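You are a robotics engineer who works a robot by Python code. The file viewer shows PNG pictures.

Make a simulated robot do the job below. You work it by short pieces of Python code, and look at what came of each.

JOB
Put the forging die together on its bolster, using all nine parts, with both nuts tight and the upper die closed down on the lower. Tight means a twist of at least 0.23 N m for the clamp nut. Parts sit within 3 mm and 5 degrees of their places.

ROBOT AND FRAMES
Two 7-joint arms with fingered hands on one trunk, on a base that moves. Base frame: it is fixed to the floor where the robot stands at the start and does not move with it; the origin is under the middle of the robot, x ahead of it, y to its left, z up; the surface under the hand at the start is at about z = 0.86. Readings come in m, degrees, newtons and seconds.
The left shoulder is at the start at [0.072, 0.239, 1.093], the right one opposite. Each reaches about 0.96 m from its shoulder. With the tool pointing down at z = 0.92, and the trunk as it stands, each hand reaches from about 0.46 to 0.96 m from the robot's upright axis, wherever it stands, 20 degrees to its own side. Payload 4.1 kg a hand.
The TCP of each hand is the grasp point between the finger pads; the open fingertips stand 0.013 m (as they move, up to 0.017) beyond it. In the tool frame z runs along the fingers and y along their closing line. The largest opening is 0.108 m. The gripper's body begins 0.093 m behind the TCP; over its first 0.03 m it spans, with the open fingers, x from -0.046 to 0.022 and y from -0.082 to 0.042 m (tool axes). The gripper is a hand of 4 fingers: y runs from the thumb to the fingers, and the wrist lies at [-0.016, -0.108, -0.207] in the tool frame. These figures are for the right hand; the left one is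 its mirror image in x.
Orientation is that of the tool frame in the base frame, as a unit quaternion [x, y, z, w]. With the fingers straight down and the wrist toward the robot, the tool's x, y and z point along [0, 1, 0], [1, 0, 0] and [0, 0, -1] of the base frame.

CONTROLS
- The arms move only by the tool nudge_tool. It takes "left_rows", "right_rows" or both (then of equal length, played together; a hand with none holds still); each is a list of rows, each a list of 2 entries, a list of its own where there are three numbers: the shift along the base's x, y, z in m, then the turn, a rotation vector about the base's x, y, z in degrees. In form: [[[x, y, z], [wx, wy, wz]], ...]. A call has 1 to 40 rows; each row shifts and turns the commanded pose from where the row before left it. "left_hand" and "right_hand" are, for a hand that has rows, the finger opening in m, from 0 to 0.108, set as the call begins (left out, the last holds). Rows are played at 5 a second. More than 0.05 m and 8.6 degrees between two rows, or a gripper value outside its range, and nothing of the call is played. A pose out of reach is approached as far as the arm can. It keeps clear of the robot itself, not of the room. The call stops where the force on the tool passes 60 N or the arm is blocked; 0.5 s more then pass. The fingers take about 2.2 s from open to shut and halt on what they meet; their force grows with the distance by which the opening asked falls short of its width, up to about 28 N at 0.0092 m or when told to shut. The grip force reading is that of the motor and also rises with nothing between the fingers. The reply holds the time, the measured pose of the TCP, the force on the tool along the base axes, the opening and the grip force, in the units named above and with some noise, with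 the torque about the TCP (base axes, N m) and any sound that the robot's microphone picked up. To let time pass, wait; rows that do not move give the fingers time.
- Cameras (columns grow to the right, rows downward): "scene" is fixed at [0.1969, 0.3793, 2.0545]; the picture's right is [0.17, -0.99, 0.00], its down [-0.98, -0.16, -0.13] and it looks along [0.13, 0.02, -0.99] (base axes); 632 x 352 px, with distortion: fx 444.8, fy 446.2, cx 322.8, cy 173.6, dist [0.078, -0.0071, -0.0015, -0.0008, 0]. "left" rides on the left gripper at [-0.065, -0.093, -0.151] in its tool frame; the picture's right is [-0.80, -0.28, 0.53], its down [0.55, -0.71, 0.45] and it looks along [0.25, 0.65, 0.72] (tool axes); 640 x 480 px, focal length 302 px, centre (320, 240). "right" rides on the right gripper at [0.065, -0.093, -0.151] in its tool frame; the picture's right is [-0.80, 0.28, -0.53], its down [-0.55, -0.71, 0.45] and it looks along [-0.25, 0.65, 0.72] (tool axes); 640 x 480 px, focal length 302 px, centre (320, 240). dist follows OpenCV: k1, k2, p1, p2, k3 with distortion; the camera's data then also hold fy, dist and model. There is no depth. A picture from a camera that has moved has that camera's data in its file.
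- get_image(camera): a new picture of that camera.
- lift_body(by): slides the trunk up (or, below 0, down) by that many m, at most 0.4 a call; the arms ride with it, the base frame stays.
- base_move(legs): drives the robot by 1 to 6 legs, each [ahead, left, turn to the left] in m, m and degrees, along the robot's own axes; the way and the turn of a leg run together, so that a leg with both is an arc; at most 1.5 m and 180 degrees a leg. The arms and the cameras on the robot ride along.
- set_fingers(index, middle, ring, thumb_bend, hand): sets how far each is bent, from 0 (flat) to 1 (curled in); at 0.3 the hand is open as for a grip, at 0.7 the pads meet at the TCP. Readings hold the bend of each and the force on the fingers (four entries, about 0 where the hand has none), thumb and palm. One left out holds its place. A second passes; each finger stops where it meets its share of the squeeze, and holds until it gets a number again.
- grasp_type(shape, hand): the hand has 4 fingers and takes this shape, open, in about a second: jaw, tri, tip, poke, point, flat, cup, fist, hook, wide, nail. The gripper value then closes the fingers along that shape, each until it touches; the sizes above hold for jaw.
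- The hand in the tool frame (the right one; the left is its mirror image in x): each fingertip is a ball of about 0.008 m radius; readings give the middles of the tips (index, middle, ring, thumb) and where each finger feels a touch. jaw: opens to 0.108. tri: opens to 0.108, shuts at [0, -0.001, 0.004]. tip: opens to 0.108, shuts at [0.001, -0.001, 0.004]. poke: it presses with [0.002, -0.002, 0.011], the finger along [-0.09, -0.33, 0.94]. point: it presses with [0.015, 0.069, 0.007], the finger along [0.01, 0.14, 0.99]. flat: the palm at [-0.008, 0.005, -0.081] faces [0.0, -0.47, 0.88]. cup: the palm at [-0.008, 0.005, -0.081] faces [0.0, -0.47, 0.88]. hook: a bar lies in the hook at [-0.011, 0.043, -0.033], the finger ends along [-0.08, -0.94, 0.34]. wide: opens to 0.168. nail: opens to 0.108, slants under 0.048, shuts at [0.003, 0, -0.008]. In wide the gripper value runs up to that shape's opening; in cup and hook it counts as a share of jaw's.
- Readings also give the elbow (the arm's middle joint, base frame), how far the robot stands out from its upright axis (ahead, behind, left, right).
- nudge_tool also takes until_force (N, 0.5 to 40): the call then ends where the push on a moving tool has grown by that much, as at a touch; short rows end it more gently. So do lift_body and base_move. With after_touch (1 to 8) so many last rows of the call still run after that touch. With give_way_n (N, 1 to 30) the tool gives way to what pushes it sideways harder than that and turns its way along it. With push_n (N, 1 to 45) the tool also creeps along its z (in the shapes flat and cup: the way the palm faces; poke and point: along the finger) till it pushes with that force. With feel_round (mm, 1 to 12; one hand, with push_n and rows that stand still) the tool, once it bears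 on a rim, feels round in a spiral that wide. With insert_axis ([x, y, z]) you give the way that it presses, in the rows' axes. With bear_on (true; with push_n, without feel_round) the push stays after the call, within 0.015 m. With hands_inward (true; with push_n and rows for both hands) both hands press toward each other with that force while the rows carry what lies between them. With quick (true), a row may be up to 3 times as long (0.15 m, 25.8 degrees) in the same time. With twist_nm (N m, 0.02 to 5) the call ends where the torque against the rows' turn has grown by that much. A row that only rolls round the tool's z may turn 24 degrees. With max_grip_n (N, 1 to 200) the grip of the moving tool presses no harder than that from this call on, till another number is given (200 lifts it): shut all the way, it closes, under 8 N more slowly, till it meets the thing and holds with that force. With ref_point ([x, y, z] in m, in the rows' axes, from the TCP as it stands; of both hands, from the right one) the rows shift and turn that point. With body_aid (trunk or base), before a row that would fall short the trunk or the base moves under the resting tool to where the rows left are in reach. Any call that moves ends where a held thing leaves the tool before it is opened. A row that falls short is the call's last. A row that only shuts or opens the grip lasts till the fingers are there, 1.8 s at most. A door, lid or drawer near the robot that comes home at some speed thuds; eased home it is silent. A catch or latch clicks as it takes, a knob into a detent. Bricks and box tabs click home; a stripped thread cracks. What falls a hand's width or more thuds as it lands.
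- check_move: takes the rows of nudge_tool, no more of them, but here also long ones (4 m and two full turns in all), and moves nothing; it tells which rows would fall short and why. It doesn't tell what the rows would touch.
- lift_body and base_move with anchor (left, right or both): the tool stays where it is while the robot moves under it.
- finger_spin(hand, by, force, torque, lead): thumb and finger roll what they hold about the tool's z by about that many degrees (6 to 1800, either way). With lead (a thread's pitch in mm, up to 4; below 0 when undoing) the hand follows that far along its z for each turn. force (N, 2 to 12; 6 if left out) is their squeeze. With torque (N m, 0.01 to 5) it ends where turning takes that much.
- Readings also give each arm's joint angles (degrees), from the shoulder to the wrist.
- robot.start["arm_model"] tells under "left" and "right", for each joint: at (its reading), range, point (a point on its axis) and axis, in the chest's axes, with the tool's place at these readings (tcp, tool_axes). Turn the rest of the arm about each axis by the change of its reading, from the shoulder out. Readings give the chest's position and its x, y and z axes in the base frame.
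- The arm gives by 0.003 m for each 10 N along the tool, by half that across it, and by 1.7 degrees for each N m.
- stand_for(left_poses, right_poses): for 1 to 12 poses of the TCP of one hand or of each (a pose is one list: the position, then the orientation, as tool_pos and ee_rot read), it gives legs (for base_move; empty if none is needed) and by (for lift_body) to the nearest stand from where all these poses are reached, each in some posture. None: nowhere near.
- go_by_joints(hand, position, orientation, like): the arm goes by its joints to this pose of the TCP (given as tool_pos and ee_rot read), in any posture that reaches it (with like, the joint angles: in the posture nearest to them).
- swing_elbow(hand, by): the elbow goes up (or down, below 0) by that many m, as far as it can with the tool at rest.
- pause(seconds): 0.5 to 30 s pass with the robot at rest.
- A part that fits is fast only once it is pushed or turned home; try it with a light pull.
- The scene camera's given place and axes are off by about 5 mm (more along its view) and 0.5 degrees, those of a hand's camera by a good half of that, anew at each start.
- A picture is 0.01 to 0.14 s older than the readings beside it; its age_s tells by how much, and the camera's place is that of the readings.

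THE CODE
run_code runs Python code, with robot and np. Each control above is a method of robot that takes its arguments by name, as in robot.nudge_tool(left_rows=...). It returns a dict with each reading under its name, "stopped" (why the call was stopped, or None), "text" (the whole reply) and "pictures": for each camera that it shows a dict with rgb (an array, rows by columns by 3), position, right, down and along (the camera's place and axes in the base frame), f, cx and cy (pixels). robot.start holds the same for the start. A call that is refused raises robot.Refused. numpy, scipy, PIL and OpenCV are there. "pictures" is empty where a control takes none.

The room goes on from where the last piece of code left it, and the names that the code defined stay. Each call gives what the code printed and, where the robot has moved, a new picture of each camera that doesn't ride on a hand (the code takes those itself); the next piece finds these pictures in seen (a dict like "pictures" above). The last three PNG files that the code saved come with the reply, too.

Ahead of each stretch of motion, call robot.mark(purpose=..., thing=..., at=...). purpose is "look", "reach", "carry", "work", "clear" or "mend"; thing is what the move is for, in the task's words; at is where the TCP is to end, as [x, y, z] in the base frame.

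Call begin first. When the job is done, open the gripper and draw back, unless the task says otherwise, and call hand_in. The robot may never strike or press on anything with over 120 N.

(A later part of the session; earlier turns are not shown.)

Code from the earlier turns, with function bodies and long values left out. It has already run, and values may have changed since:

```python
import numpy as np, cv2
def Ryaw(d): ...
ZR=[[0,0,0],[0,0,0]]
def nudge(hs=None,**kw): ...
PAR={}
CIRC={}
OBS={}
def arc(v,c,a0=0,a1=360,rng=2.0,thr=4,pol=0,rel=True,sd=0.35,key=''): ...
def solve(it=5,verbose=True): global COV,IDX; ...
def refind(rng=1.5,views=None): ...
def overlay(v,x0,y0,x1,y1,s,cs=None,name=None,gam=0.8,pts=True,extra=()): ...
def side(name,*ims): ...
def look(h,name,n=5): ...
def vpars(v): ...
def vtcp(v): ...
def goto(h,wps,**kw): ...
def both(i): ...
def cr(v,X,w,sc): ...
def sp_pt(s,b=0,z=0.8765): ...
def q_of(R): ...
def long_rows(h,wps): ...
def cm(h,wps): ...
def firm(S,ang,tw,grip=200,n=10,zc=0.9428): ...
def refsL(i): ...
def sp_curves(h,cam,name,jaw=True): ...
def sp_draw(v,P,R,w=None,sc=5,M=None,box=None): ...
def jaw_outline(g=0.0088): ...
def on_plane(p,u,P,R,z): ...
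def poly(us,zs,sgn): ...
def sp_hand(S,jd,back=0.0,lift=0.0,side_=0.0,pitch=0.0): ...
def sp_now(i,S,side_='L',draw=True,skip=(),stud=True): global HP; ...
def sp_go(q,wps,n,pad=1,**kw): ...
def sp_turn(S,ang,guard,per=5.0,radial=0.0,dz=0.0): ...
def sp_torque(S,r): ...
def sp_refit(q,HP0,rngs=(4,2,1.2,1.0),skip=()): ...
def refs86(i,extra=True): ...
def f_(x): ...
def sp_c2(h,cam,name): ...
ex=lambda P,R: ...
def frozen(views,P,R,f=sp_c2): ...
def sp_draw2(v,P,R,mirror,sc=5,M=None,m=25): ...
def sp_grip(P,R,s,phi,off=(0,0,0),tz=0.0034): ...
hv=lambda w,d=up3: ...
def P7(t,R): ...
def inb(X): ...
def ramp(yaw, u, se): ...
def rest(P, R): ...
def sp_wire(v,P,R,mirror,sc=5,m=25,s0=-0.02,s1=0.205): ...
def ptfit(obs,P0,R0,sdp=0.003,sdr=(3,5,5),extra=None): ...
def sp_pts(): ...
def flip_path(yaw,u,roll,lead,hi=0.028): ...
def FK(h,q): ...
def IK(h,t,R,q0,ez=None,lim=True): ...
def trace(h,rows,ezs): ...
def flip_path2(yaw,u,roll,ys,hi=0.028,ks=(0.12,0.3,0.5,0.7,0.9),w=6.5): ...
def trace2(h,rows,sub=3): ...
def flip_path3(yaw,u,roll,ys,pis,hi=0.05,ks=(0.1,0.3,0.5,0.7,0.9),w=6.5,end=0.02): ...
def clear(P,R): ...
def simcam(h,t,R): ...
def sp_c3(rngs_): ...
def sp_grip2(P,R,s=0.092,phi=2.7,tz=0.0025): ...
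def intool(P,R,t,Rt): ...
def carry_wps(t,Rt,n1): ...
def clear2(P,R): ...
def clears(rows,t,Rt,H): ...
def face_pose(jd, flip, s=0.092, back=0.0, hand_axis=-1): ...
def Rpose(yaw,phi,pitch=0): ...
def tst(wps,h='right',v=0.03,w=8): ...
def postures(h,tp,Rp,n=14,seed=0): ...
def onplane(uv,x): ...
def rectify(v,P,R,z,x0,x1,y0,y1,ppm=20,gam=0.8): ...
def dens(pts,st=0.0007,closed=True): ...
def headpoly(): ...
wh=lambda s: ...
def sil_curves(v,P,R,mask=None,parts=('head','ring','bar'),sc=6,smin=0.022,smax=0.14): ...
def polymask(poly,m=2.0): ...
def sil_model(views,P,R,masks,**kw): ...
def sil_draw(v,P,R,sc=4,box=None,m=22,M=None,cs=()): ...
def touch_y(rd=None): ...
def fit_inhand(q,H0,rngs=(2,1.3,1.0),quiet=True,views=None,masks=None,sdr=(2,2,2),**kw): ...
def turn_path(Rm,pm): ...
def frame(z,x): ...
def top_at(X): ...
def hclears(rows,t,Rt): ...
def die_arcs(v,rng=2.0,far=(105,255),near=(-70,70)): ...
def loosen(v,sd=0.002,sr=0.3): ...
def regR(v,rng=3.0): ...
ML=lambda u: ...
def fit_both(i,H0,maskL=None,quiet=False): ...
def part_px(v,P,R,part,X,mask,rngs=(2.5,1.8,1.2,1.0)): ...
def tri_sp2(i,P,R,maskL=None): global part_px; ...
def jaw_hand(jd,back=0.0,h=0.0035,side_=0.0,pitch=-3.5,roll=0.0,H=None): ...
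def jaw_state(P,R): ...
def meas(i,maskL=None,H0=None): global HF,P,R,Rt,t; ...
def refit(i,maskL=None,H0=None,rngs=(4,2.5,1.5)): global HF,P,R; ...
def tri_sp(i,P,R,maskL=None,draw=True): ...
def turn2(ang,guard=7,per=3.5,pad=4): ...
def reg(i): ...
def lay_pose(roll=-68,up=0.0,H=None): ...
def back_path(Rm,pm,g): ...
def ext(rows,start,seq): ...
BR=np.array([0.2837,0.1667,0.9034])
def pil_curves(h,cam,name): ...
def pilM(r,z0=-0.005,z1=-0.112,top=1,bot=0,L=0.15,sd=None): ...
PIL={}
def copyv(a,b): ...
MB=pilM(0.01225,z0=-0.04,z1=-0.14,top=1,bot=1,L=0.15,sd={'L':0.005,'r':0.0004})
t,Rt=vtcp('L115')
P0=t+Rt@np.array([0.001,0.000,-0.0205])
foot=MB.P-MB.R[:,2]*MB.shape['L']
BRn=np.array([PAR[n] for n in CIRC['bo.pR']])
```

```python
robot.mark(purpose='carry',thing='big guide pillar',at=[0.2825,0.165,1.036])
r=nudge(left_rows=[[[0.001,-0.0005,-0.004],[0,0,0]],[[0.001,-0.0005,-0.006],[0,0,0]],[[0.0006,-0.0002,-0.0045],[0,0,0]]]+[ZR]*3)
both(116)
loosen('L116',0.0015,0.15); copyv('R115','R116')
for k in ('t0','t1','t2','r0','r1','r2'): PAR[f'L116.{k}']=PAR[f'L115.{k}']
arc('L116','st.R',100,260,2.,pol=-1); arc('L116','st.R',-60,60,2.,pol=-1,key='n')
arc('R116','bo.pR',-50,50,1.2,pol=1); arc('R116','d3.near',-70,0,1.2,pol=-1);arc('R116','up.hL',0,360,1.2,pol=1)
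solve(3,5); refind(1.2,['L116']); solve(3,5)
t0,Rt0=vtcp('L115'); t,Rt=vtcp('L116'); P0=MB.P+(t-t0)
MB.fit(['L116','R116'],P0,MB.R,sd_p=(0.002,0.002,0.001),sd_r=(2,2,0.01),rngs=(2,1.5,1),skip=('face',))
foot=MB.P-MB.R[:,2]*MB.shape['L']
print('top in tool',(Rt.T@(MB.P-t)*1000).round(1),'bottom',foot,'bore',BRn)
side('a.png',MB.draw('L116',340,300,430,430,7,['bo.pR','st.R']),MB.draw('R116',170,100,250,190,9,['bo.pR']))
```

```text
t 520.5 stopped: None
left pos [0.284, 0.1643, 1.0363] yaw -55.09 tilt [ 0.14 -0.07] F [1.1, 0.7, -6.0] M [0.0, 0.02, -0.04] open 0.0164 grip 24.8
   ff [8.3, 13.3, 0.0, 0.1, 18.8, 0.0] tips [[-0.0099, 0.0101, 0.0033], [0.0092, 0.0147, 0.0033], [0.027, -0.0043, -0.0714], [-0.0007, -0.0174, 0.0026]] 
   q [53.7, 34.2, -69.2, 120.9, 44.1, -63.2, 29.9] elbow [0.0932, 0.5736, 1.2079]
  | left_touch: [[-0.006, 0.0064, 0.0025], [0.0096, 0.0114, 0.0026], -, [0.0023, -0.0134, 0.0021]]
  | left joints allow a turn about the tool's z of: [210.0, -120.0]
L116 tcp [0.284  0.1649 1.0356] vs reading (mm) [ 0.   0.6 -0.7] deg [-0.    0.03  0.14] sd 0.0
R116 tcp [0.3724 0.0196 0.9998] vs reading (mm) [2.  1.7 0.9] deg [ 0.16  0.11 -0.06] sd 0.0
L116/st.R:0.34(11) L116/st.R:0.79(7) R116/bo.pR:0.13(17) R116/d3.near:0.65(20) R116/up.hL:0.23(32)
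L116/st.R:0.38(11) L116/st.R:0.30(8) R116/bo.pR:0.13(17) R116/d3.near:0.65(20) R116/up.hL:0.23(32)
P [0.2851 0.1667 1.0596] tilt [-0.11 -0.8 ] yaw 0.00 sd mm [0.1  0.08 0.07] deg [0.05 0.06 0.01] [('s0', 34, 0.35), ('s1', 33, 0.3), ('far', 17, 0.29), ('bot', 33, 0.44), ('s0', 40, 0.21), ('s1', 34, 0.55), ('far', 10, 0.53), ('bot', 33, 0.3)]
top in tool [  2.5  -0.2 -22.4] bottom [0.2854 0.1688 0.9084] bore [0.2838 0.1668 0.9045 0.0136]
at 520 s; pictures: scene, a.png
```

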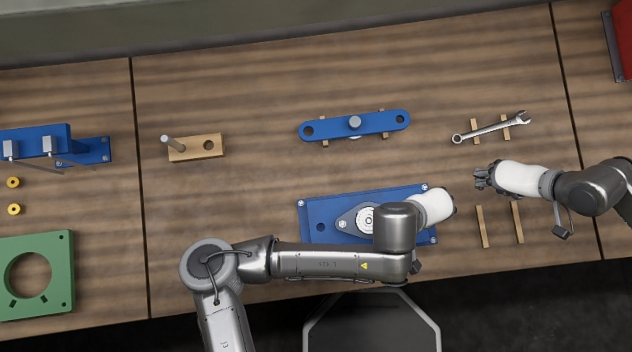

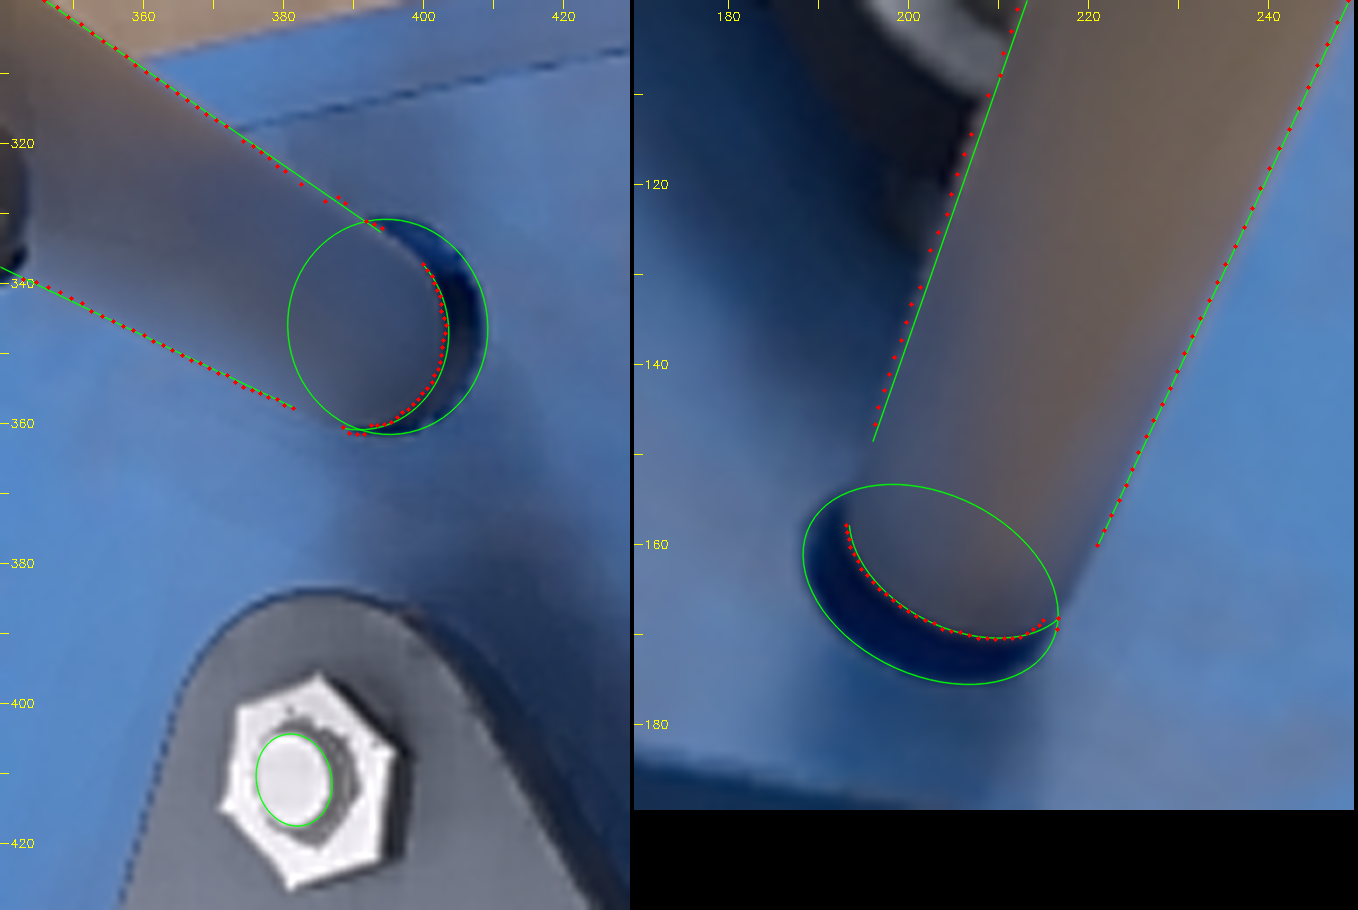

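```python
def pil_meas(i,prev,M,reg=None,skip=('face',)):
    both(i); L,Rv=f'L{i}',f'R{i}'
    loosen(L,0.0015,0.15); copyv(f'R{prev}',Rv); copyv(f'L{prev}',L)
    reg(L,Rv)
    solve(3,0); refind(1.2,[L]); solve(3,5)
    t0,Rt0=vtcp(f'L{prev}'); t,Rt=vtcp(L); P0=M.P+(t-t0)
    M.fit([L,Rv],P0,M.R,sd_p=(0.002,0.002,0.001),sd_r=(2,2,0.01),rngs=(2,1.5,1),skip=skip)
    foot=M.P-M.R[:,2]*M.shape['L']
    print('top in tool',(Rt.T@(M.P-t)*1000).round(1),'foot',foot); return foot
def regR(L,Rv):
    arc(L,'st.R',100,260,2.,pol=-1); arc(L,'st.R',-60,60,2.,pol=-1,key='n')
    arc(Rv,'bo.pR',-50,50,1.2,pol=1); arc(Rv,'d3.near',-70,0,1.2,pol=-1);arc(Rv,'up.hL',0,360,1.2,pol=1)
_pc=pil_curves
def pil_curves2(h,cam,name):
    o=_pc(h,cam,name)
    return [c for c in o if not (name=='right' and c[0] in('far','face'))]
MB.f=pil_curves2
foot=pil_meas(117,116,MB,regR); print((foot-BRn[:3])*1000)
side('a.png',MB.draw('L117',340,300,430,430,7,['bo.pR','st.R']),MB.draw('R117',170,100,250,190,9,['bo.pR']))
```

```text
L117 tcp [0.284  0.1649 1.0356] vs reading (mm) [ 0.   0.6 -0.7] deg [-0.    0.03  0.14] sd 0.0
R117 tcp [0.3724 0.0196 0.9998] vs reading (mm) [2.  1.7 0.9] deg [ 0.16  0.11 -0.06] sd 0.0
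L117/st.R:0.39(10) L117/st.R:0.27(8) R117/bo.pR:0.14(17) R117/d3.near:0.66(20) R117/up.hL:0.21(32)
P [0.2851 0.1667 1.0596] tilt [-0.12 -0.8 ] yaw 0.00 sd mm [0.13 0.1  0.15] deg [0.07 0.07 0.01] [('s0', 34, 0.38), ('s1', 33, 0.29), ('far', 17, 0.31), ('bot', 33, 0.44), ('s0', 39, 0.2), ('s1', 34, 0.53), ('bot', 33, 0.3)]
top in tool [  2.5  -0.2 -22.4] foot [0.2854 0.1688 0.9084]
[1.6437 2.0613 3.9386]
at 520 s; pictures: a.png
```

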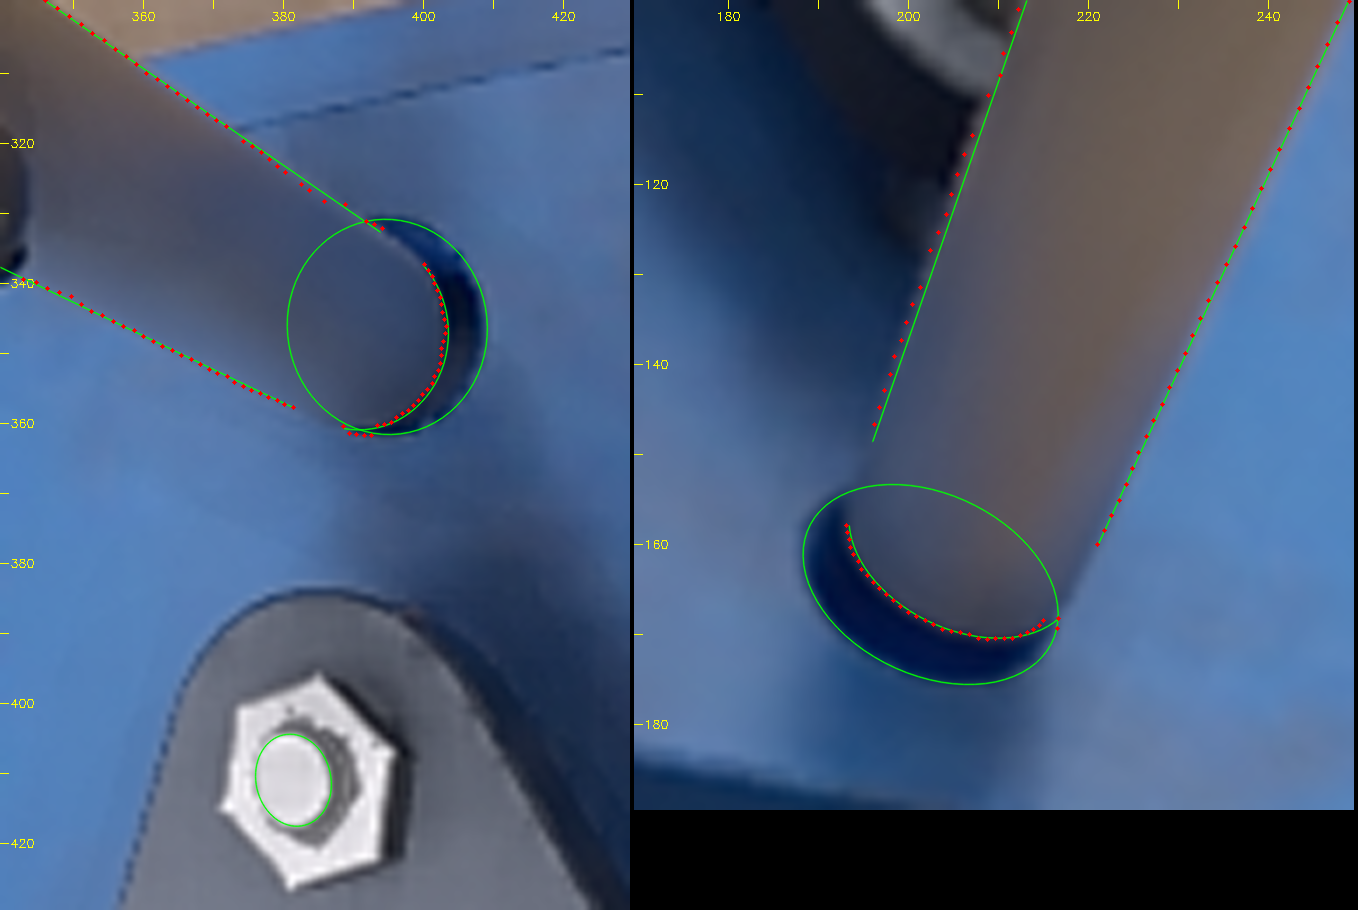

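```python
robot.mark(purpose='carry',thing='big guide pillar',at=[0.2828,0.1625,1.005])
rows=[[[-0.0008,-0.0012,-0.0005],[0,0,0]],[[-0.0004,-0.0007,-0.001],[0,0,0]]]+[[[0,0,-0.002],[0,0,0]]]*3+[[[0,0.0,-0.003],[0,0,0]]]*3
r=nudge(left_rows=rows+[ZR],until_force=6)
both(118)
side('a.png',overlay('L118',270,260,430,430,5.5,['bo.pR'],gam=0.7),overlay('R118',150,20,290,190,5.5,['bo.pR'],gam=0.7))
```

```text
t 522.8 stopped: None
left pos [0.2832, 0.1629, 1.0217] yaw -55.09 tilt [ 0.14 -0.07] F [0.2, 0.1, -5.1] M [-0.06, 0.04, -0.01] open 0.0164 grip 24.5
   ff [8.2, 13.2, 0.0, 0.0, 18.6, 0.1] tips [[-0.0099, 0.0101, 0.0033], [0.0092, 0.0147, 0.0033], [0.027, -0.0043, -0.0714], [-0.0007, -0.0174, 0.0026]] 
   q [52.3, 33.6, -70.1, 119.7, 42.5, -62.2, 29.4] elbow [0.0868, 0.5695, 1.196]
  | left_touch: [[-0.006, 0.0072, 0.0033], [0.0086, 0.01, 0.0029], -, [0.0014, -0.0125, 0.0025]]
  | left joints allow a turn about the tool's z of: [210.0, -80.0]
L118 tcp [0.2815 0.1638 1.0208] vs reading (mm) [-1.7  0.9 -0.9] deg [-0.01 -0.08  0.02] sd 0.0
R118 tcp [0.3724 0.0196 0.9998] vs reading (mm) [2.  1.7 0.9] deg [ 0.16  0.11 -0.06] sd 0.0
at 523 s; pictures: scene, a.png
```

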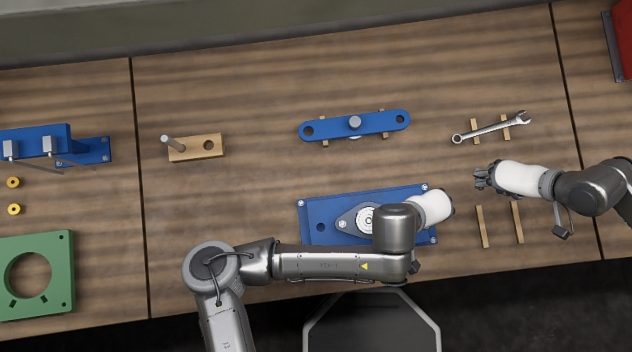

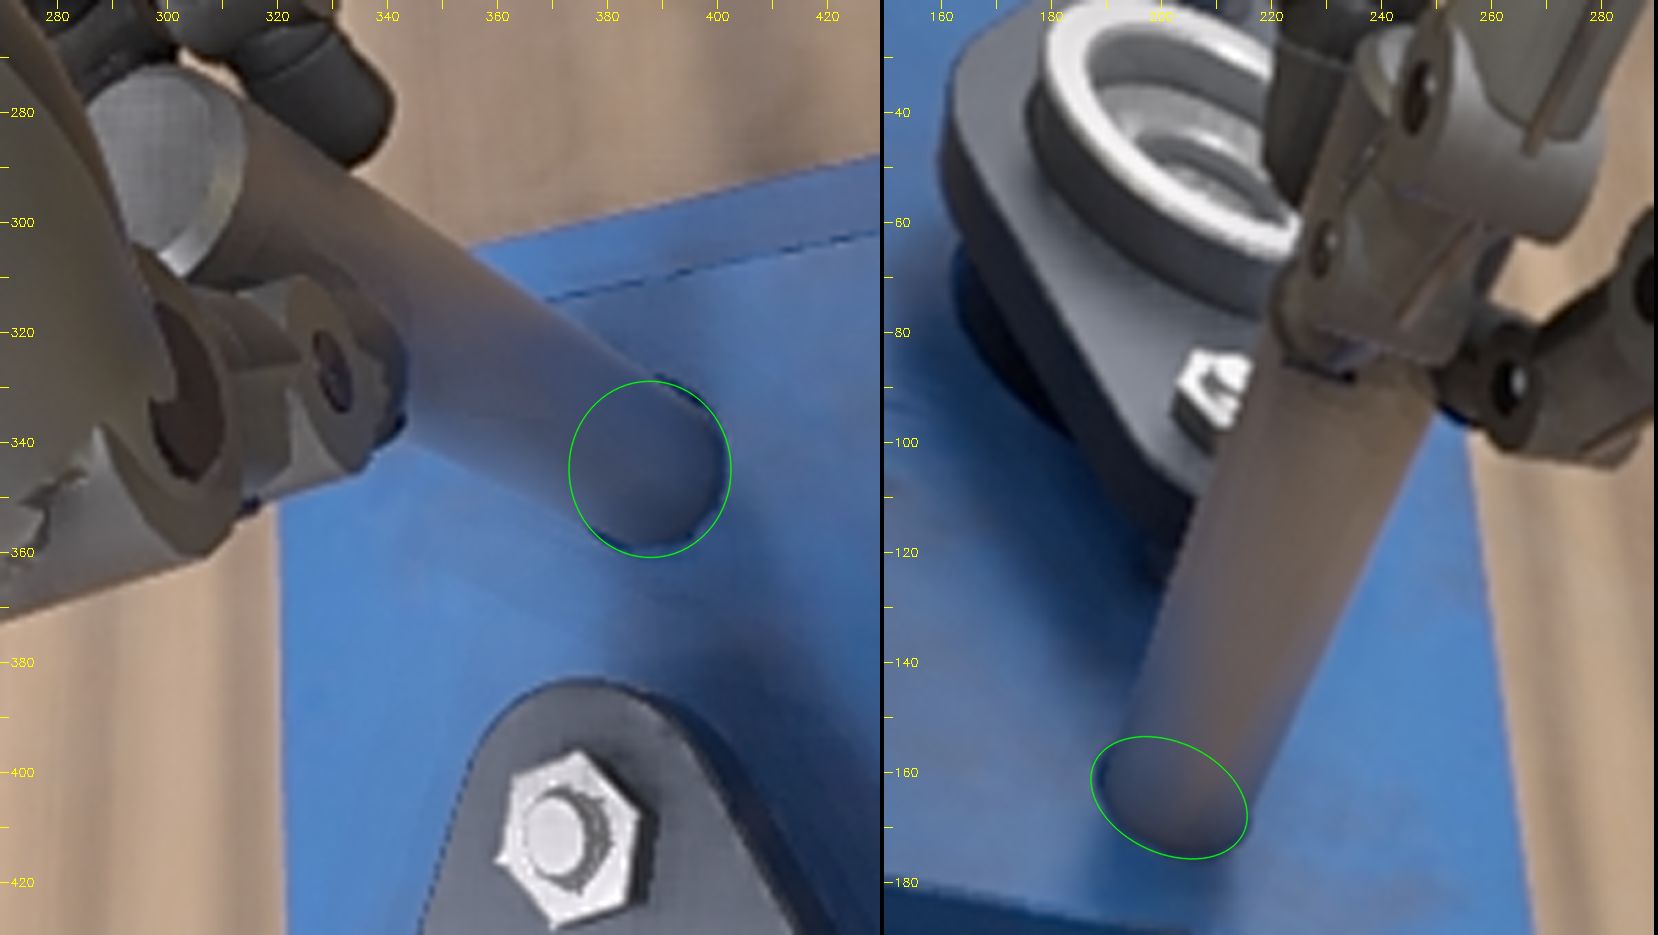

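```python
rows=[[[0.0002,0.0007,-0.003],[0,0,0]],[[0.0002,0.0006,-0.004],[0,0,0]]]+[[[0,0,-0.004],[0,0,0]]]*2+[[[0,0.0,-0.003],[0,0,0]]]*7
r=nudge(left_rows=rows+[ZR],until_force=9)
both(119)
t,Rt=vtcp('L119');print(t)
side('a.png',overlay('L119',270,260,430,430,5.5,['bo.pR'],gam=0.7),overlay('R119',150,20,290,190,5.5,['bo.pR'],gam=0.7))
```

```text
t 525.2 stopped: stopped in row 9 (left hand): the force on the tool changed by as much as was asked; the commanded pose now lies on the row's line, as far along as the tool got
left pos [0.2822, 0.1655, 0.9996] yaw -55.09 tilt [ 0.14 -0.07] F [-0.6, 0.1, -1.6] M [-0.02, -0.01, -0.04] open 0.0169 grip 24.6
   ff [9.5, 14.2, 0.1, 0.0, 19.6, 0.1] tips [[-0.011, 0.0091, 0.0027], [0.0092, 0.0147, 0.0033], [0.027, -0.0043, -0.0714], [0.0011, -0.0184, 0.0025]] 
   q [50.5, 33.0, -71.0, 117.8, 40.7, -60.5, 28.3] elbow [0.0803, 0.5664, 1.1846]
  | left_touch: [[-0.0063, 0.0074, 0.0031], [0.0086, 0.0107, 0.0031], -, [0.0017, -0.013, 0.0018]]
  | left joints allow a turn about the tool's z of: [210.0, -90.0]
  | stopped in row 9 (left hand): the force on the tool changed by as much as was asked; the commanded pose now lies on the row's line, as far along as the tool got
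L119 tcp [0.2812 0.1648 0.9994] vs reading (mm) [-1.  -0.7 -0.2] deg [ 0.08 -0.04  0.02] sd 0.0
R119 tcp [0.3724 0.0197 0.9999] vs reading (mm) [2.  1.8 1. ] deg [ 0.16  0.11 -0.05] sd 0.0
[0.2818 0.1652 0.9995]
at 525 s; pictures: scene, a.png
```

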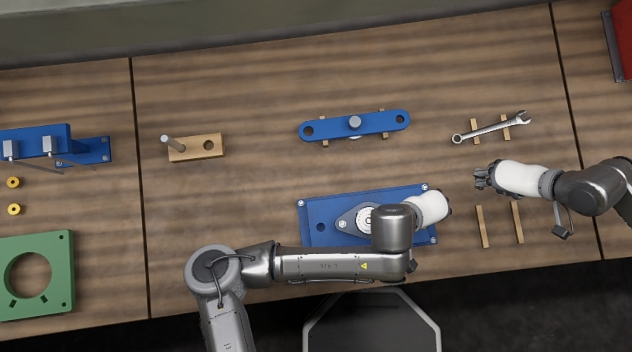

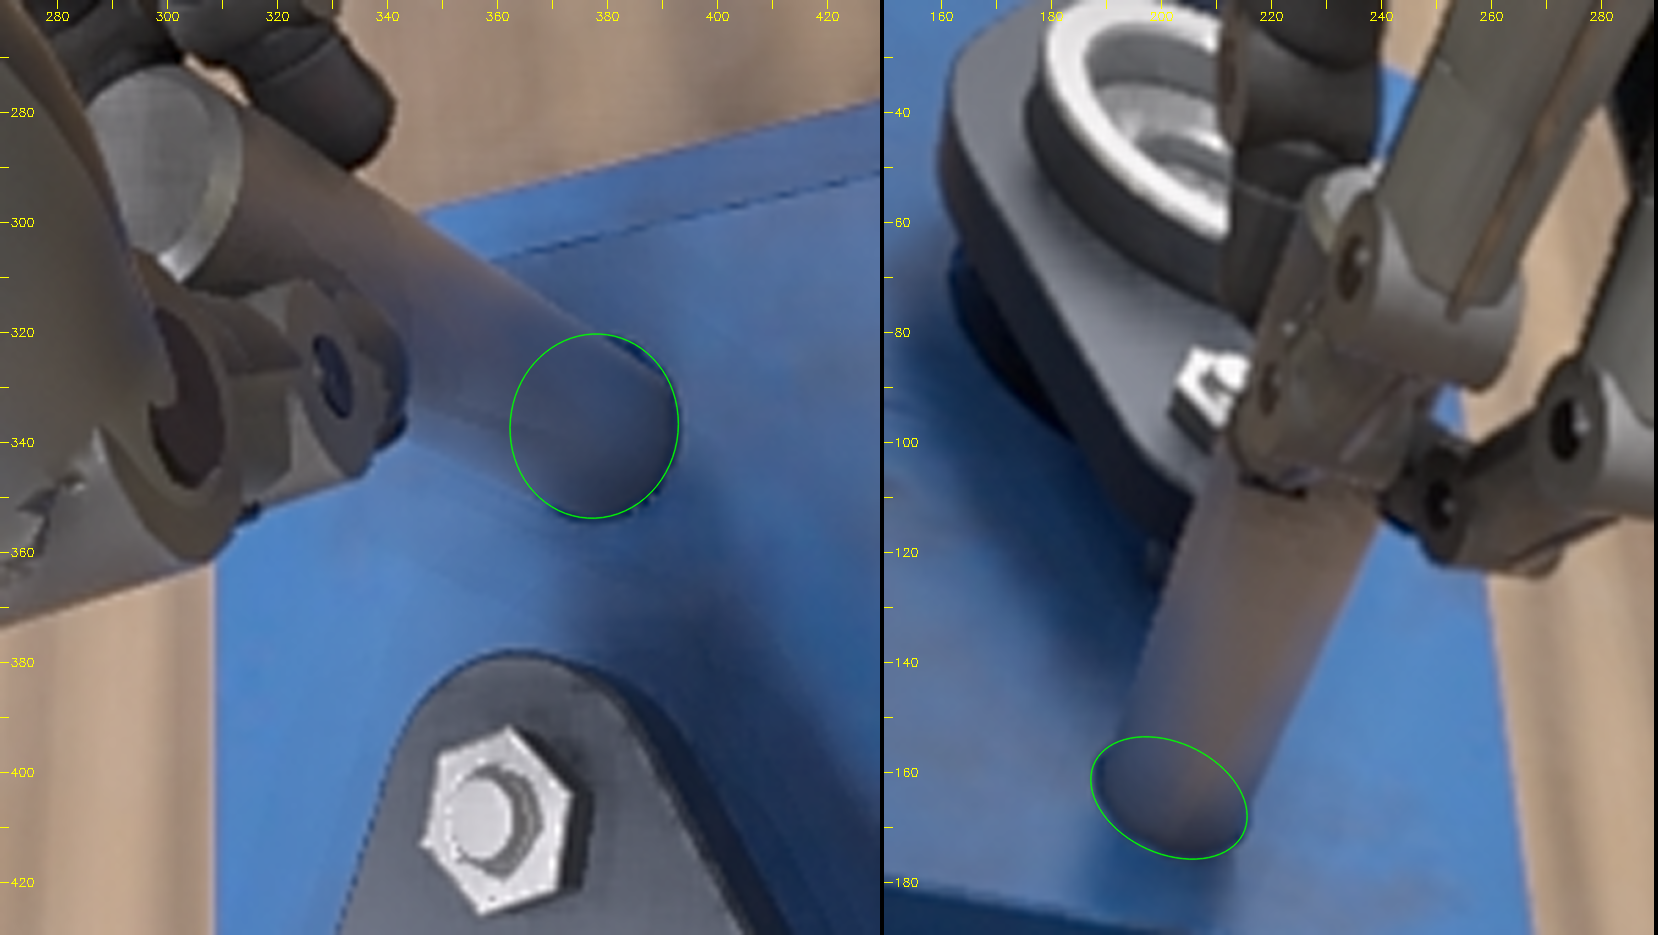

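```python
robot.mark(purpose='work',thing='big guide pillar',at=[0.2825,0.1655,0.997])
r=nudge(left_rows=[[[0,0,-0.002],[0,0,0]],[[0,0,-0.002],[0,0,0]],ZR,ZR])
both(120)
t,Rt=vtcp('L120');print(t)
foot=pil_meas(121,117,MB,regR,skip=('face','bot')) if False else None
for v in ('L119','L120'):
    loosen(v,0.0015,0.15); arc(v,'st.R',100,260,2.,pol=-1); arc(v,'st.R',-60,60,2.,pol=-1,key='n'); arc(v,'bo.pR',-60,60,1.5,pol=1)
solve(3,0); refind(1.2,['L119','L120']); solve(3,6)
MT=pilM(0.0123,z0=-0.04,z1=-0.11,top=1,bot=0,L=0.15)
for v in ('L119','L120'):
    t,Rt=vtcp(v); MT.fit([v],np.array([0.2838,0.1668,1.0215]),np.eye(3),sd_p=(0.0003,0.0003,0.002),sd_r=(.2,.2,0.01),rngs=(2,1.5,1)); print(t,(Rt.T@(MT.P-t)*1000).round(1))
side('a.png',MT.draw('L120',270,260,430,430,5.5,['bo.pR']))
```

```text
t 526.5 stopped: None
left pos [0.2822, 0.1655, 0.9991] yaw -54.98 tilt [ 0.4  -0.12] F [0.0, 0.7, 6.3] M [0.01, -0.01, 0.01] open 0.017 grip 25.5
   ff [11.7, 15.8, 0.0, 0.0, 20.6, 0.0] tips [[-0.011, 0.0091, 0.0027], [0.0078, 0.0147, 0.0032], [0.027, -0.0043, -0.0714], [0.0017, -0.019, 0.0016]] 
   q [50.4, 33.0, -71.1, 117.7, 40.5, -60.3, 28.2] elbow [0.078, 0.5718, 1.1836]
  | left_touch: [[-0.0062, 0.0073, 0.0035], [0.0072, 0.0109, 0.0036], -, [0.0021, -0.0135, 0.0024]]
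  | left joints allow a turn about the tool's z of: [210.0, -80.0]
L120 tcp [0.2835 0.1652 0.9982] vs reading (mm) [ 1.3 -0.3 -0.9] deg [-0.   -0.04 -0.11] sd 0.0
R120 tcp [0.3719 0.0197 1.0001] vs reading (mm) [2.1 1.6 1. ] deg [ 0.16  0.09 -0.05] sd 0.0
[0.2828 0.1654 0.9987]
L119/st.R:0.67(12) L119/st.R:0.17(9) L119/bo.pR:0.34(26) L120/st.R:0.56(12) L120/st.R:0.22(9) L120/bo.pR:0.27(26)
P [0.2841 0.1674 1.0229] tilt [0.32 0.03] yaw -0.00 sd mm [0.23 0.12 0.3 ] deg [0.08 0.16 0.01] [('s0', 36, 0.34), ('s1', 30, 0.35), ('far', 16, 0.47), ('face', 17, 0.22)]
[0.2822 0.1649 0.9996] [  3.1  -0.8 -23.4]
P [0.2841 0.1671 1.0227] tilt [0.14 0.01] yaw -0.00 sd mm [0.23 0.12 0.3 ] deg [0.08 0.16 0.01] [('s0', 39, 0.36), ('s1', 28, 0.4), ('far', 17, 0.37), ('face', 20, 0.22)]
[0.282  0.165  0.9997] [  3.1  -0.4 -23.1]
at 526 s; pictures: scene, a.png
```

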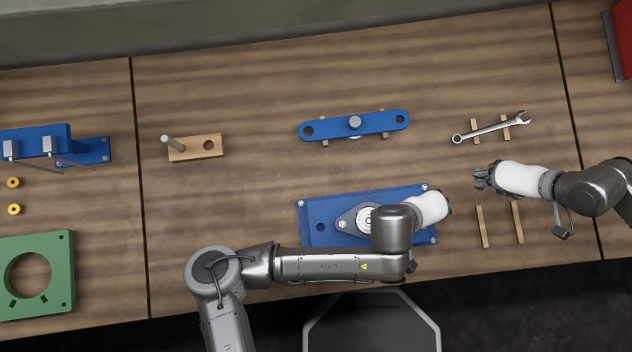

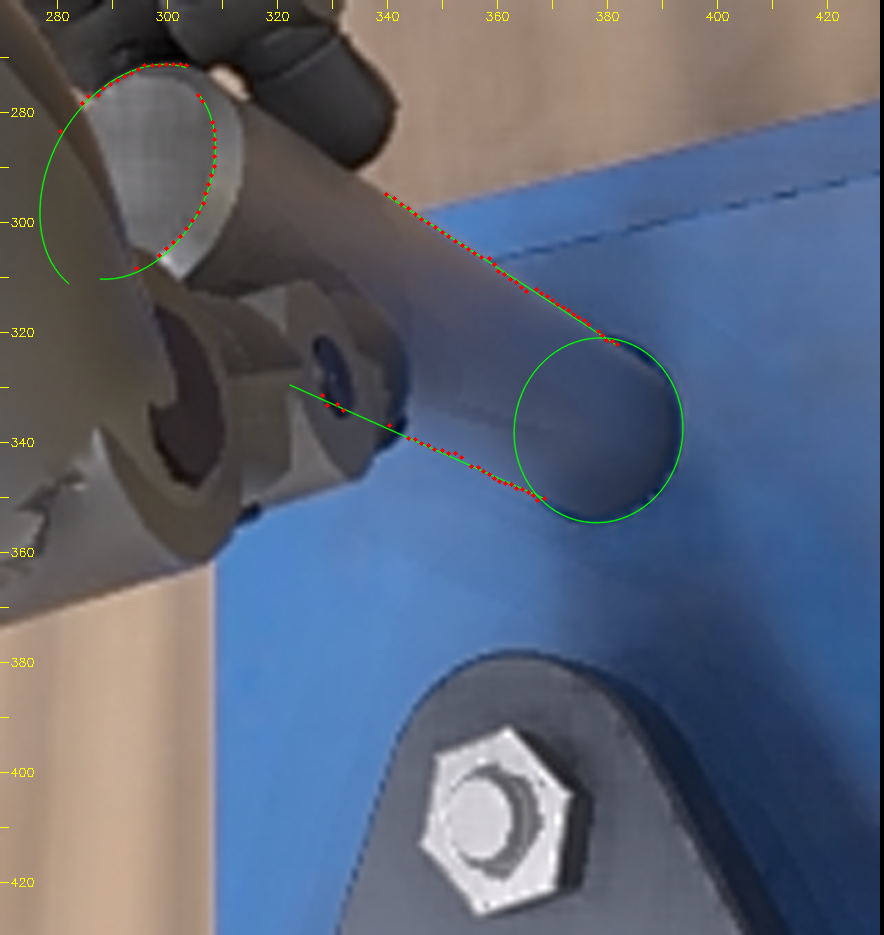

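```python
P,R,MS=PIL['S']; print(MS.shape)
MS.fit(['L111','L112','L113','L114'],P,R,sd_p=(0.002,)*3,sd_r=(1.5,1.5,0.01),fit_shape=True)
PS=MS.P.copy(); RS=MS.R.copy()
xt=Ryaw(-55)[:,0]; gS=PS-RS[:,2]*0.024-0.002*xt; gS[2]=0.997; print(gS)
wps=[(np.array([0.283,0.166,1.062]),Ryaw(-55)),(np.array([gS[0],gS[1],1.06]),Ryaw(-55)),(gS,Ryaw(-55))]
cm('left',wps)
side('a.png',MS.draw('L114',330,380,480,480,5),MS.draw('L112',260,390,430,480,5))
```

```text
{'r': np.float64(0.009900458999459795), 'ch': 0.0015, 'z0': -0.005, 'z1': -0.112, 'top': 1, 'bot': 0, 'L': 0.15}
P [0.3563 0.7886 1.0199] tilt [2.06 0.53] yaw -0.01 sd mm [0.17 0.06 0.26] deg [0.06 0.16 0.01] [('s0', 36, 0.57), ('s1', 32, 0.4), ('far', 31, 0.44), ('face', 20, 0.4), ('s0', 38, 0.38), ('s1', 40, 0.47), ('far', 31, 0.21), ('face', 10, 0.22), ('s0', 37, 0.29), ('s1', 39, 0.47), ('far', 31, 0.25), ('face', 10, 0.3), ('s0', 33, 0.4), ('s1', 40, 0.49), ('far', 25, 0.44), ('face', 11, 0.58)]
{'r': np.float64(9.66), 'ch': 1.5, 'z0': -5.0, 'z1': -112.0, 'top': 1000, 'bot': 0, 'L': 150.0}
[0.3538 0.7872 0.997 ]
left every row is in reach
left fingertips at the last pose, as now bent (base frame): [[0.351, 0.772, 0.99], [0.369, 0.778, 0.989], [0.373, 0.805, 1.064], [0.343, 0.802, 0.991]]
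at 526 s; pictures: scene, a.png
```

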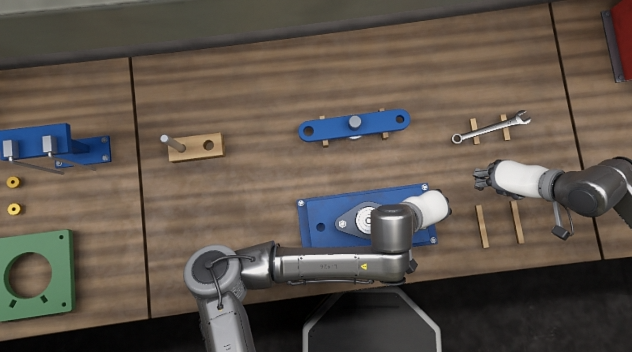

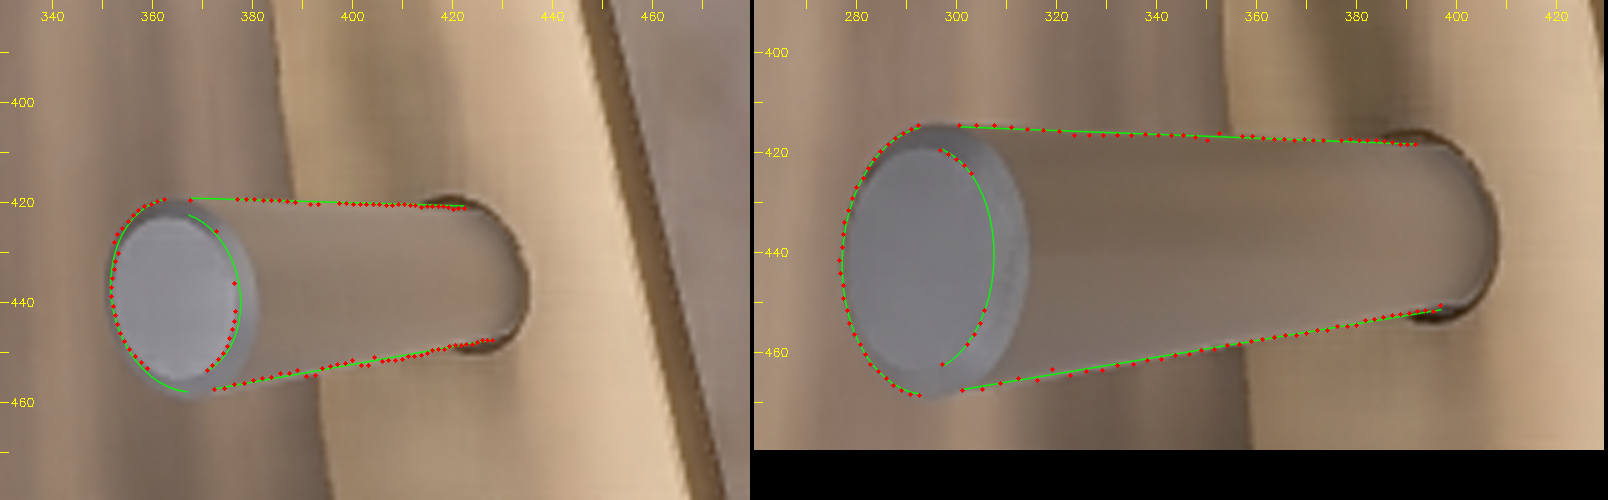

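```python
robot.mark(purpose='clear',thing='big guide pillar',at=[0.283,0.166,1.05])
r=nudge(left_rows=[[[0,0,0.001],[0,0,0]],[[0,0,0.002],[0,0,0]],[[0,0,0.001],[0,0,0]],[[0,0,0.006],[0,0,0]],[[0,0,0.015],[0,0,0]],[[0,0,0.025],[0,0,0]]],left_hand=0.044)
gS=np.array([0.3548,0.7876,0.997])
robot.mark(purpose='reach',thing='small guide pillar',at=gS.tolist())
r=goto('left',[(np.array([0.29,0.22,1.068]),Ryaw(-55)),(np.array([gS[0],gS[1],1.066]),Ryaw(-55)),(np.array([gS[0],gS[1],1.035]),Ryaw(-55))],v=0.04,pad=0)
r=goto('left',[(gS,Ryaw(-55))],v=0.014,pad=1,open=0.04)
look('left','L122')
MS.fit(['L122'],PS,RS,sd_p=(0.002,0.002,0.001),sd_r=(1.5,1.5,0.01))
t,Rt=vtcp('L122'); print('pillar top in tool',(Rt.T@(MS.P-t)*1000).round(1))
side('a.png',MS.draw('L122',220,200,480,460,3.5))
```

```text
t 528.3 stopped: None
left pos [0.2818, 0.1652, 1.0459] yaw -54.98 tilt [ 0.25 -0.04] F [-0.4, 0.9, -0.1] M [0.04, 0.02, 0.02] open 0.0425 grip 0.0
   ff [0.0, 0.0, 0.0, 0.1, 0.1, 0.1] tips [[-0.0104, 0.0288, 0.0048], [0.0094, 0.03, 0.0043], [0.0273, -0.0067, -0.0599], [0.0037, -0.0311, 0.0024]] 
   q [54.1, 34.3, -68.4, 121.6, 44.8, -64.2, 30.1] elbow [0.0941, 0.5733, 1.207]
  | left joints allow a turn about the tool's z of: [210.0, -70.0]
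t 533.5 stopped: None
left pos [0.3553, 0.7851, 1.0346] yaw -54.98 tilt [-0.33 -0.1 ] F [0.4, 0.1, -0.5] M [0.0, -0.02, 0.0] open 0.0425 grip 0.1
   ff [0.0, 0.0, 0.0, 0.1, 0.1, 0.0] tips [[-0.0104, 0.0288, 0.0048], [0.0094, 0.03, 0.0043], [0.0273, -0.0067, -0.0599], [0.0037, -0.0311, 0.0024]] 
   q [55.4, 58.3, -44.0, 40.8, 111.0, -78.7, -79.9] elbow [0.0236, 0.6909, 1.3084]
  | left joints allow a turn about the tool's z of: [0.0, -200.0]
   miss mm [ 1.1 -2.3 -1.2]
t 535.4 stopped: None
left pos [0.3535, 0.79, 0.9998] yaw -54.83 tilt [0.11 0.4 ] F [-0.7, 0.3, -0.3] M [0.0, 0.0, -0.03] open 0.038 grip 0.1
   ff [0.0, 0.1, 0.0, 0.1, 0.0, 0.1] tips [[-0.0094, 0.0266, 0.0055], [0.0082, 0.0278, 0.0036], [0.0273, -0.0067, -0.0599], [0.0016, -0.0278, 0.0031]] 
   q [55.4, 54.2, -42.9, 32.8, 109.4, -78.4, -85.7] elbow [0.0394, 0.6758, 1.2951]
  | left joints allow a turn about the tool's z of: [0.0, -40.0]
   miss mm [-0.9  2.6  2.8]
L122 tcp [0.3545 0.7905 0.9998] vs reading (mm) [ 1.   0.5 -0. ] deg [-0.13 -0.12 -0.12] sd 0.0
P [0.3567 0.7897 1.0193] tilt [ 1.32 -0.55] yaw 0.03 sd mm [0.17 0.02 0.18] deg [0.14 0.36 0.01] [('s0', 40, 0.36), ('s1', 40, 0.28), ('far', 19, 0.35), ('face', 21, 0.2)]
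pillar top in tool [  2.1   2.  -19.5]
at 535 s; pictures: scene, a.png
```

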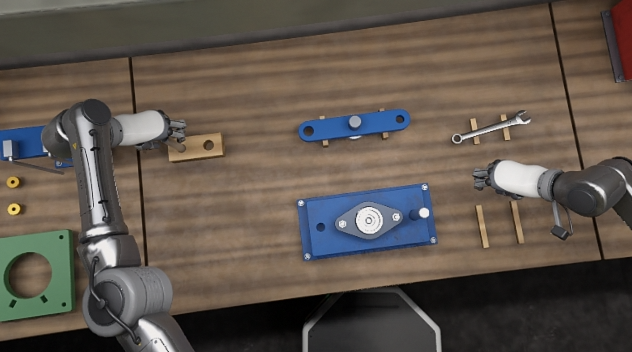

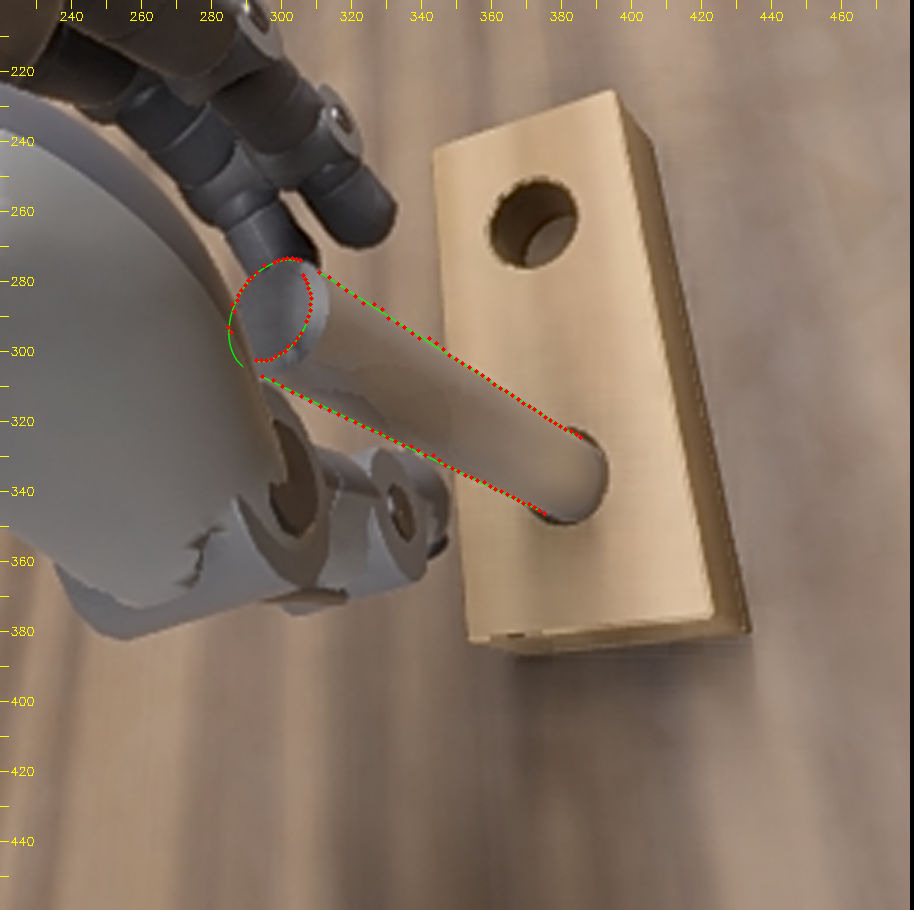

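```python
r=nudge(left_rows=[[[0.0008,-0.0012,-0.0008],[0,0,0]]]+[ZR]*5,left_hand=0.0,max_grip_n=23)
look('left','L123')
MS.fit(['L123'],MS.P,MS.R,sd_p=(0.002,0.002,0.0003),sd_r=(1.5,1.5,0.01))
t,Rt=vtcp('L123'); print('pillar top in tool',(Rt.T@(MS.P-t)*1000).round(1))
side('a.png',MS.draw('L123',220,200,480,460,3.5))
print(robot.check_move(left_rows=[[[0,0,0.035],[0,0,0]],[[0,0,0.035],[0,0,0]]])['text'])
```

```text
t 537.0 stopped: None
left pos [0.3564, 0.7874, 0.9978] yaw -54.98 tilt [0.04 0.25] F [-0.3, 0.3, -0.2] M [0.0, 0.03, -0.01] open 0.0103 grip 16.7
   ff [6.2, 9.9, 0.0, 0.0, 14.5, 0.0] tips [[-0.0094, 0.0092, 0.0036], [0.0093, 0.015, 0.0035], [0.0273, -0.007, -0.0624], [-0.0006, -0.0133, 0.0025]] 
   q [55.3, 54.0, -42.9, 33.0, 109.3, -78.2, -85.6] elbow [0.0414, 0.6748, 1.2928]
  | left_touch: [[-0.0052, 0.0058, 0.0049], [0.0087, 0.0109, 0.0039], -, [0.0008, -0.0077, 0.0029]]
  | left joints allow a turn about the tool's z of: [0.0, -40.0]
L123 tcp [0.3566 0.7873 0.9972] vs reading (mm) [ 0.2 -0.1 -0.6] deg [-0.09 -0.24 -0.02] sd 0.0
P [0.3565 0.7883 1.0193] tilt [-0.57 -0.3 ] yaw 0.02 sd mm [0.23 0.12 0.29] deg [0.15 0.4  0.01] [('s0', 37, 0.29), ('s1', 24, 0.25), ('far', 3, 0.6), ('face', 16, 0.34)]
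pillar top in tool [  0.7  -0.7 -21.7]
every row is in reach
left fingertips at the last pose, as now bent (base frame): [[0.352, 0.775, 1.063], [0.371, 0.781, 1.063], [0.373, 0.809, 1.13], [0.347, 0.798, 1.064]]
at 537 s; pictures: scene, a.png
```

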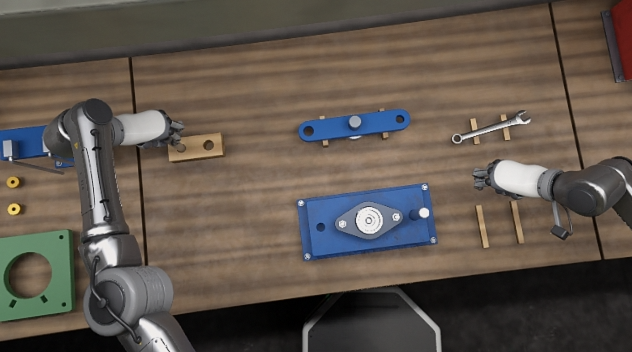

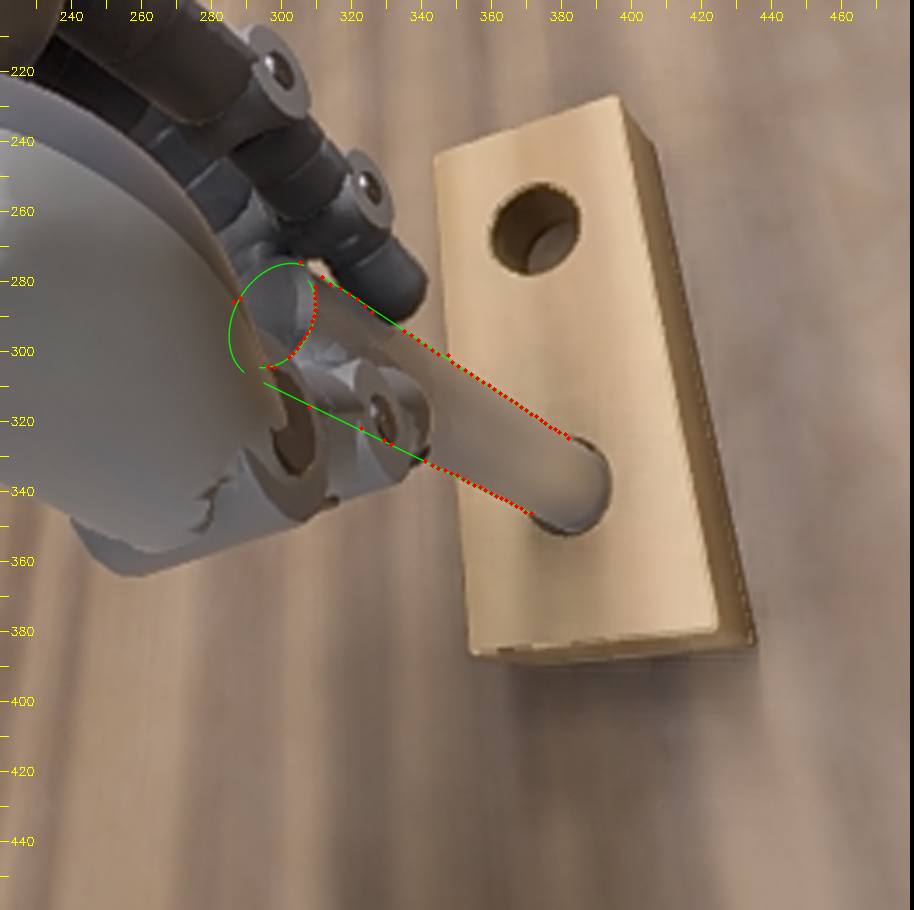

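```python
robot.mark(purpose='carry',thing='small guide pillar',at=[0.213,0.395,1.047])
rows=[[[0,0,z],[0,0,0]] for z in (0.002,0.004,0.006,0.008,0.010,0.012,0.012)]
r=nudge(left_rows=rows)
if r['stopped'] is None and r['left_wrist_force'][2]<-2.2 and r['left_opening']>0.006:
    BLn=np.array([PAR[n] for n in CIRC['bo.pL']]); print(BLn)
    g=np.array([BLn[0]-0.0016,BLn[1]-0.0011,1.046])
    r=goto('left',[(np.array([0.348,0.76,1.068]),Ryaw(-55)),(np.array([0.222,0.42,1.068]),Ryaw(-55)),(g,Ryaw(-55))],v=0.026,pad=3)
both(124)
side('a.png',overlay('L124',260,240,520,480,4,['bo.pL','st.L','d3.far'],gam=0.7),overlay('R124',100,0,400,200,3,['bo.pL','bo.pR'],gam=0.7))
```

```text
t 539.6 stopped: None
left pos [0.3556, 0.7859, 1.0501] yaw -54.98 tilt [-0.07  0.22] F [-0.9, 0.1, -2.9] M [0.0, 0.03, 0.01] open 0.009 grip 23.2
   ff [14.2, 19.2, 0.1, 0.1, 19.1, 0.1] tips [[-0.01, 0.0073, 0.0033], [0.0087, 0.0165, 0.005], [0.027, -0.0042, -0.0719], [0.0001, -0.012, 0.0028]] 
   q [55.3, 60.8, -44.8, 44.9, 112.3, -78.0, -77.8] elbow [0.0121, 0.6998, 1.3202]
  | left_touch: [[-0.0056, 0.0066, 0.0028], [0.0065, 0.0128, 0.0036], -, [0.0014, -0.0066, 0.0032]]
  | left joints allow a turn about the tool's z of: [0.0, -200.0]
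[0.2145 0.3963 0.9045 0.0111]
t 545.7 stopped: None
left pos [0.2138, 0.3975, 1.0471] yaw -55.09 tilt [-0.07 -0.14] F [-0.1, 0.8, -2.8] M [-0.03, -0.01, 0.01] open 0.0092 grip 22.9
   ff [3.7, 18.8, 0.0, 0.0, 17.6, 0.0] tips [[-0.0087, 0.0032, 0.003], [0.0152, 0.0147, 0.0042], [0.027, -0.0042, -0.0719], [-0.0013, -0.0097, 0.0025]] 
   q [41.2, 71.7, -59.9, 135.8, 62.5, -46.9, 9.5] elbow [-0.0793, 0.7407, 1.297]
  | left_touch: [[-0.0031, 0.0028, 0.0032], [0.0114, 0.0127, 0.0034], -, [0.0019, -0.0051, 0.0018]]
  | left joints allow a turn about the tool's z of: [210.0, -90.0]
   miss mm [0.9 2.8 0.8]
L124 tcp [0.2138 0.3988 1.0463] vs reading (mm) [-0.   1.3 -0.8] deg [ 0.1  -0.17  0.12] sd 0.0
R124 tcp [0.3716 0.0189 0.9997] vs reading (mm) [ 2.2 -0.6  1.4] deg [0.13 0.04 0.04] sd 0.0
at 546 s; pictures: scene, a.png
```

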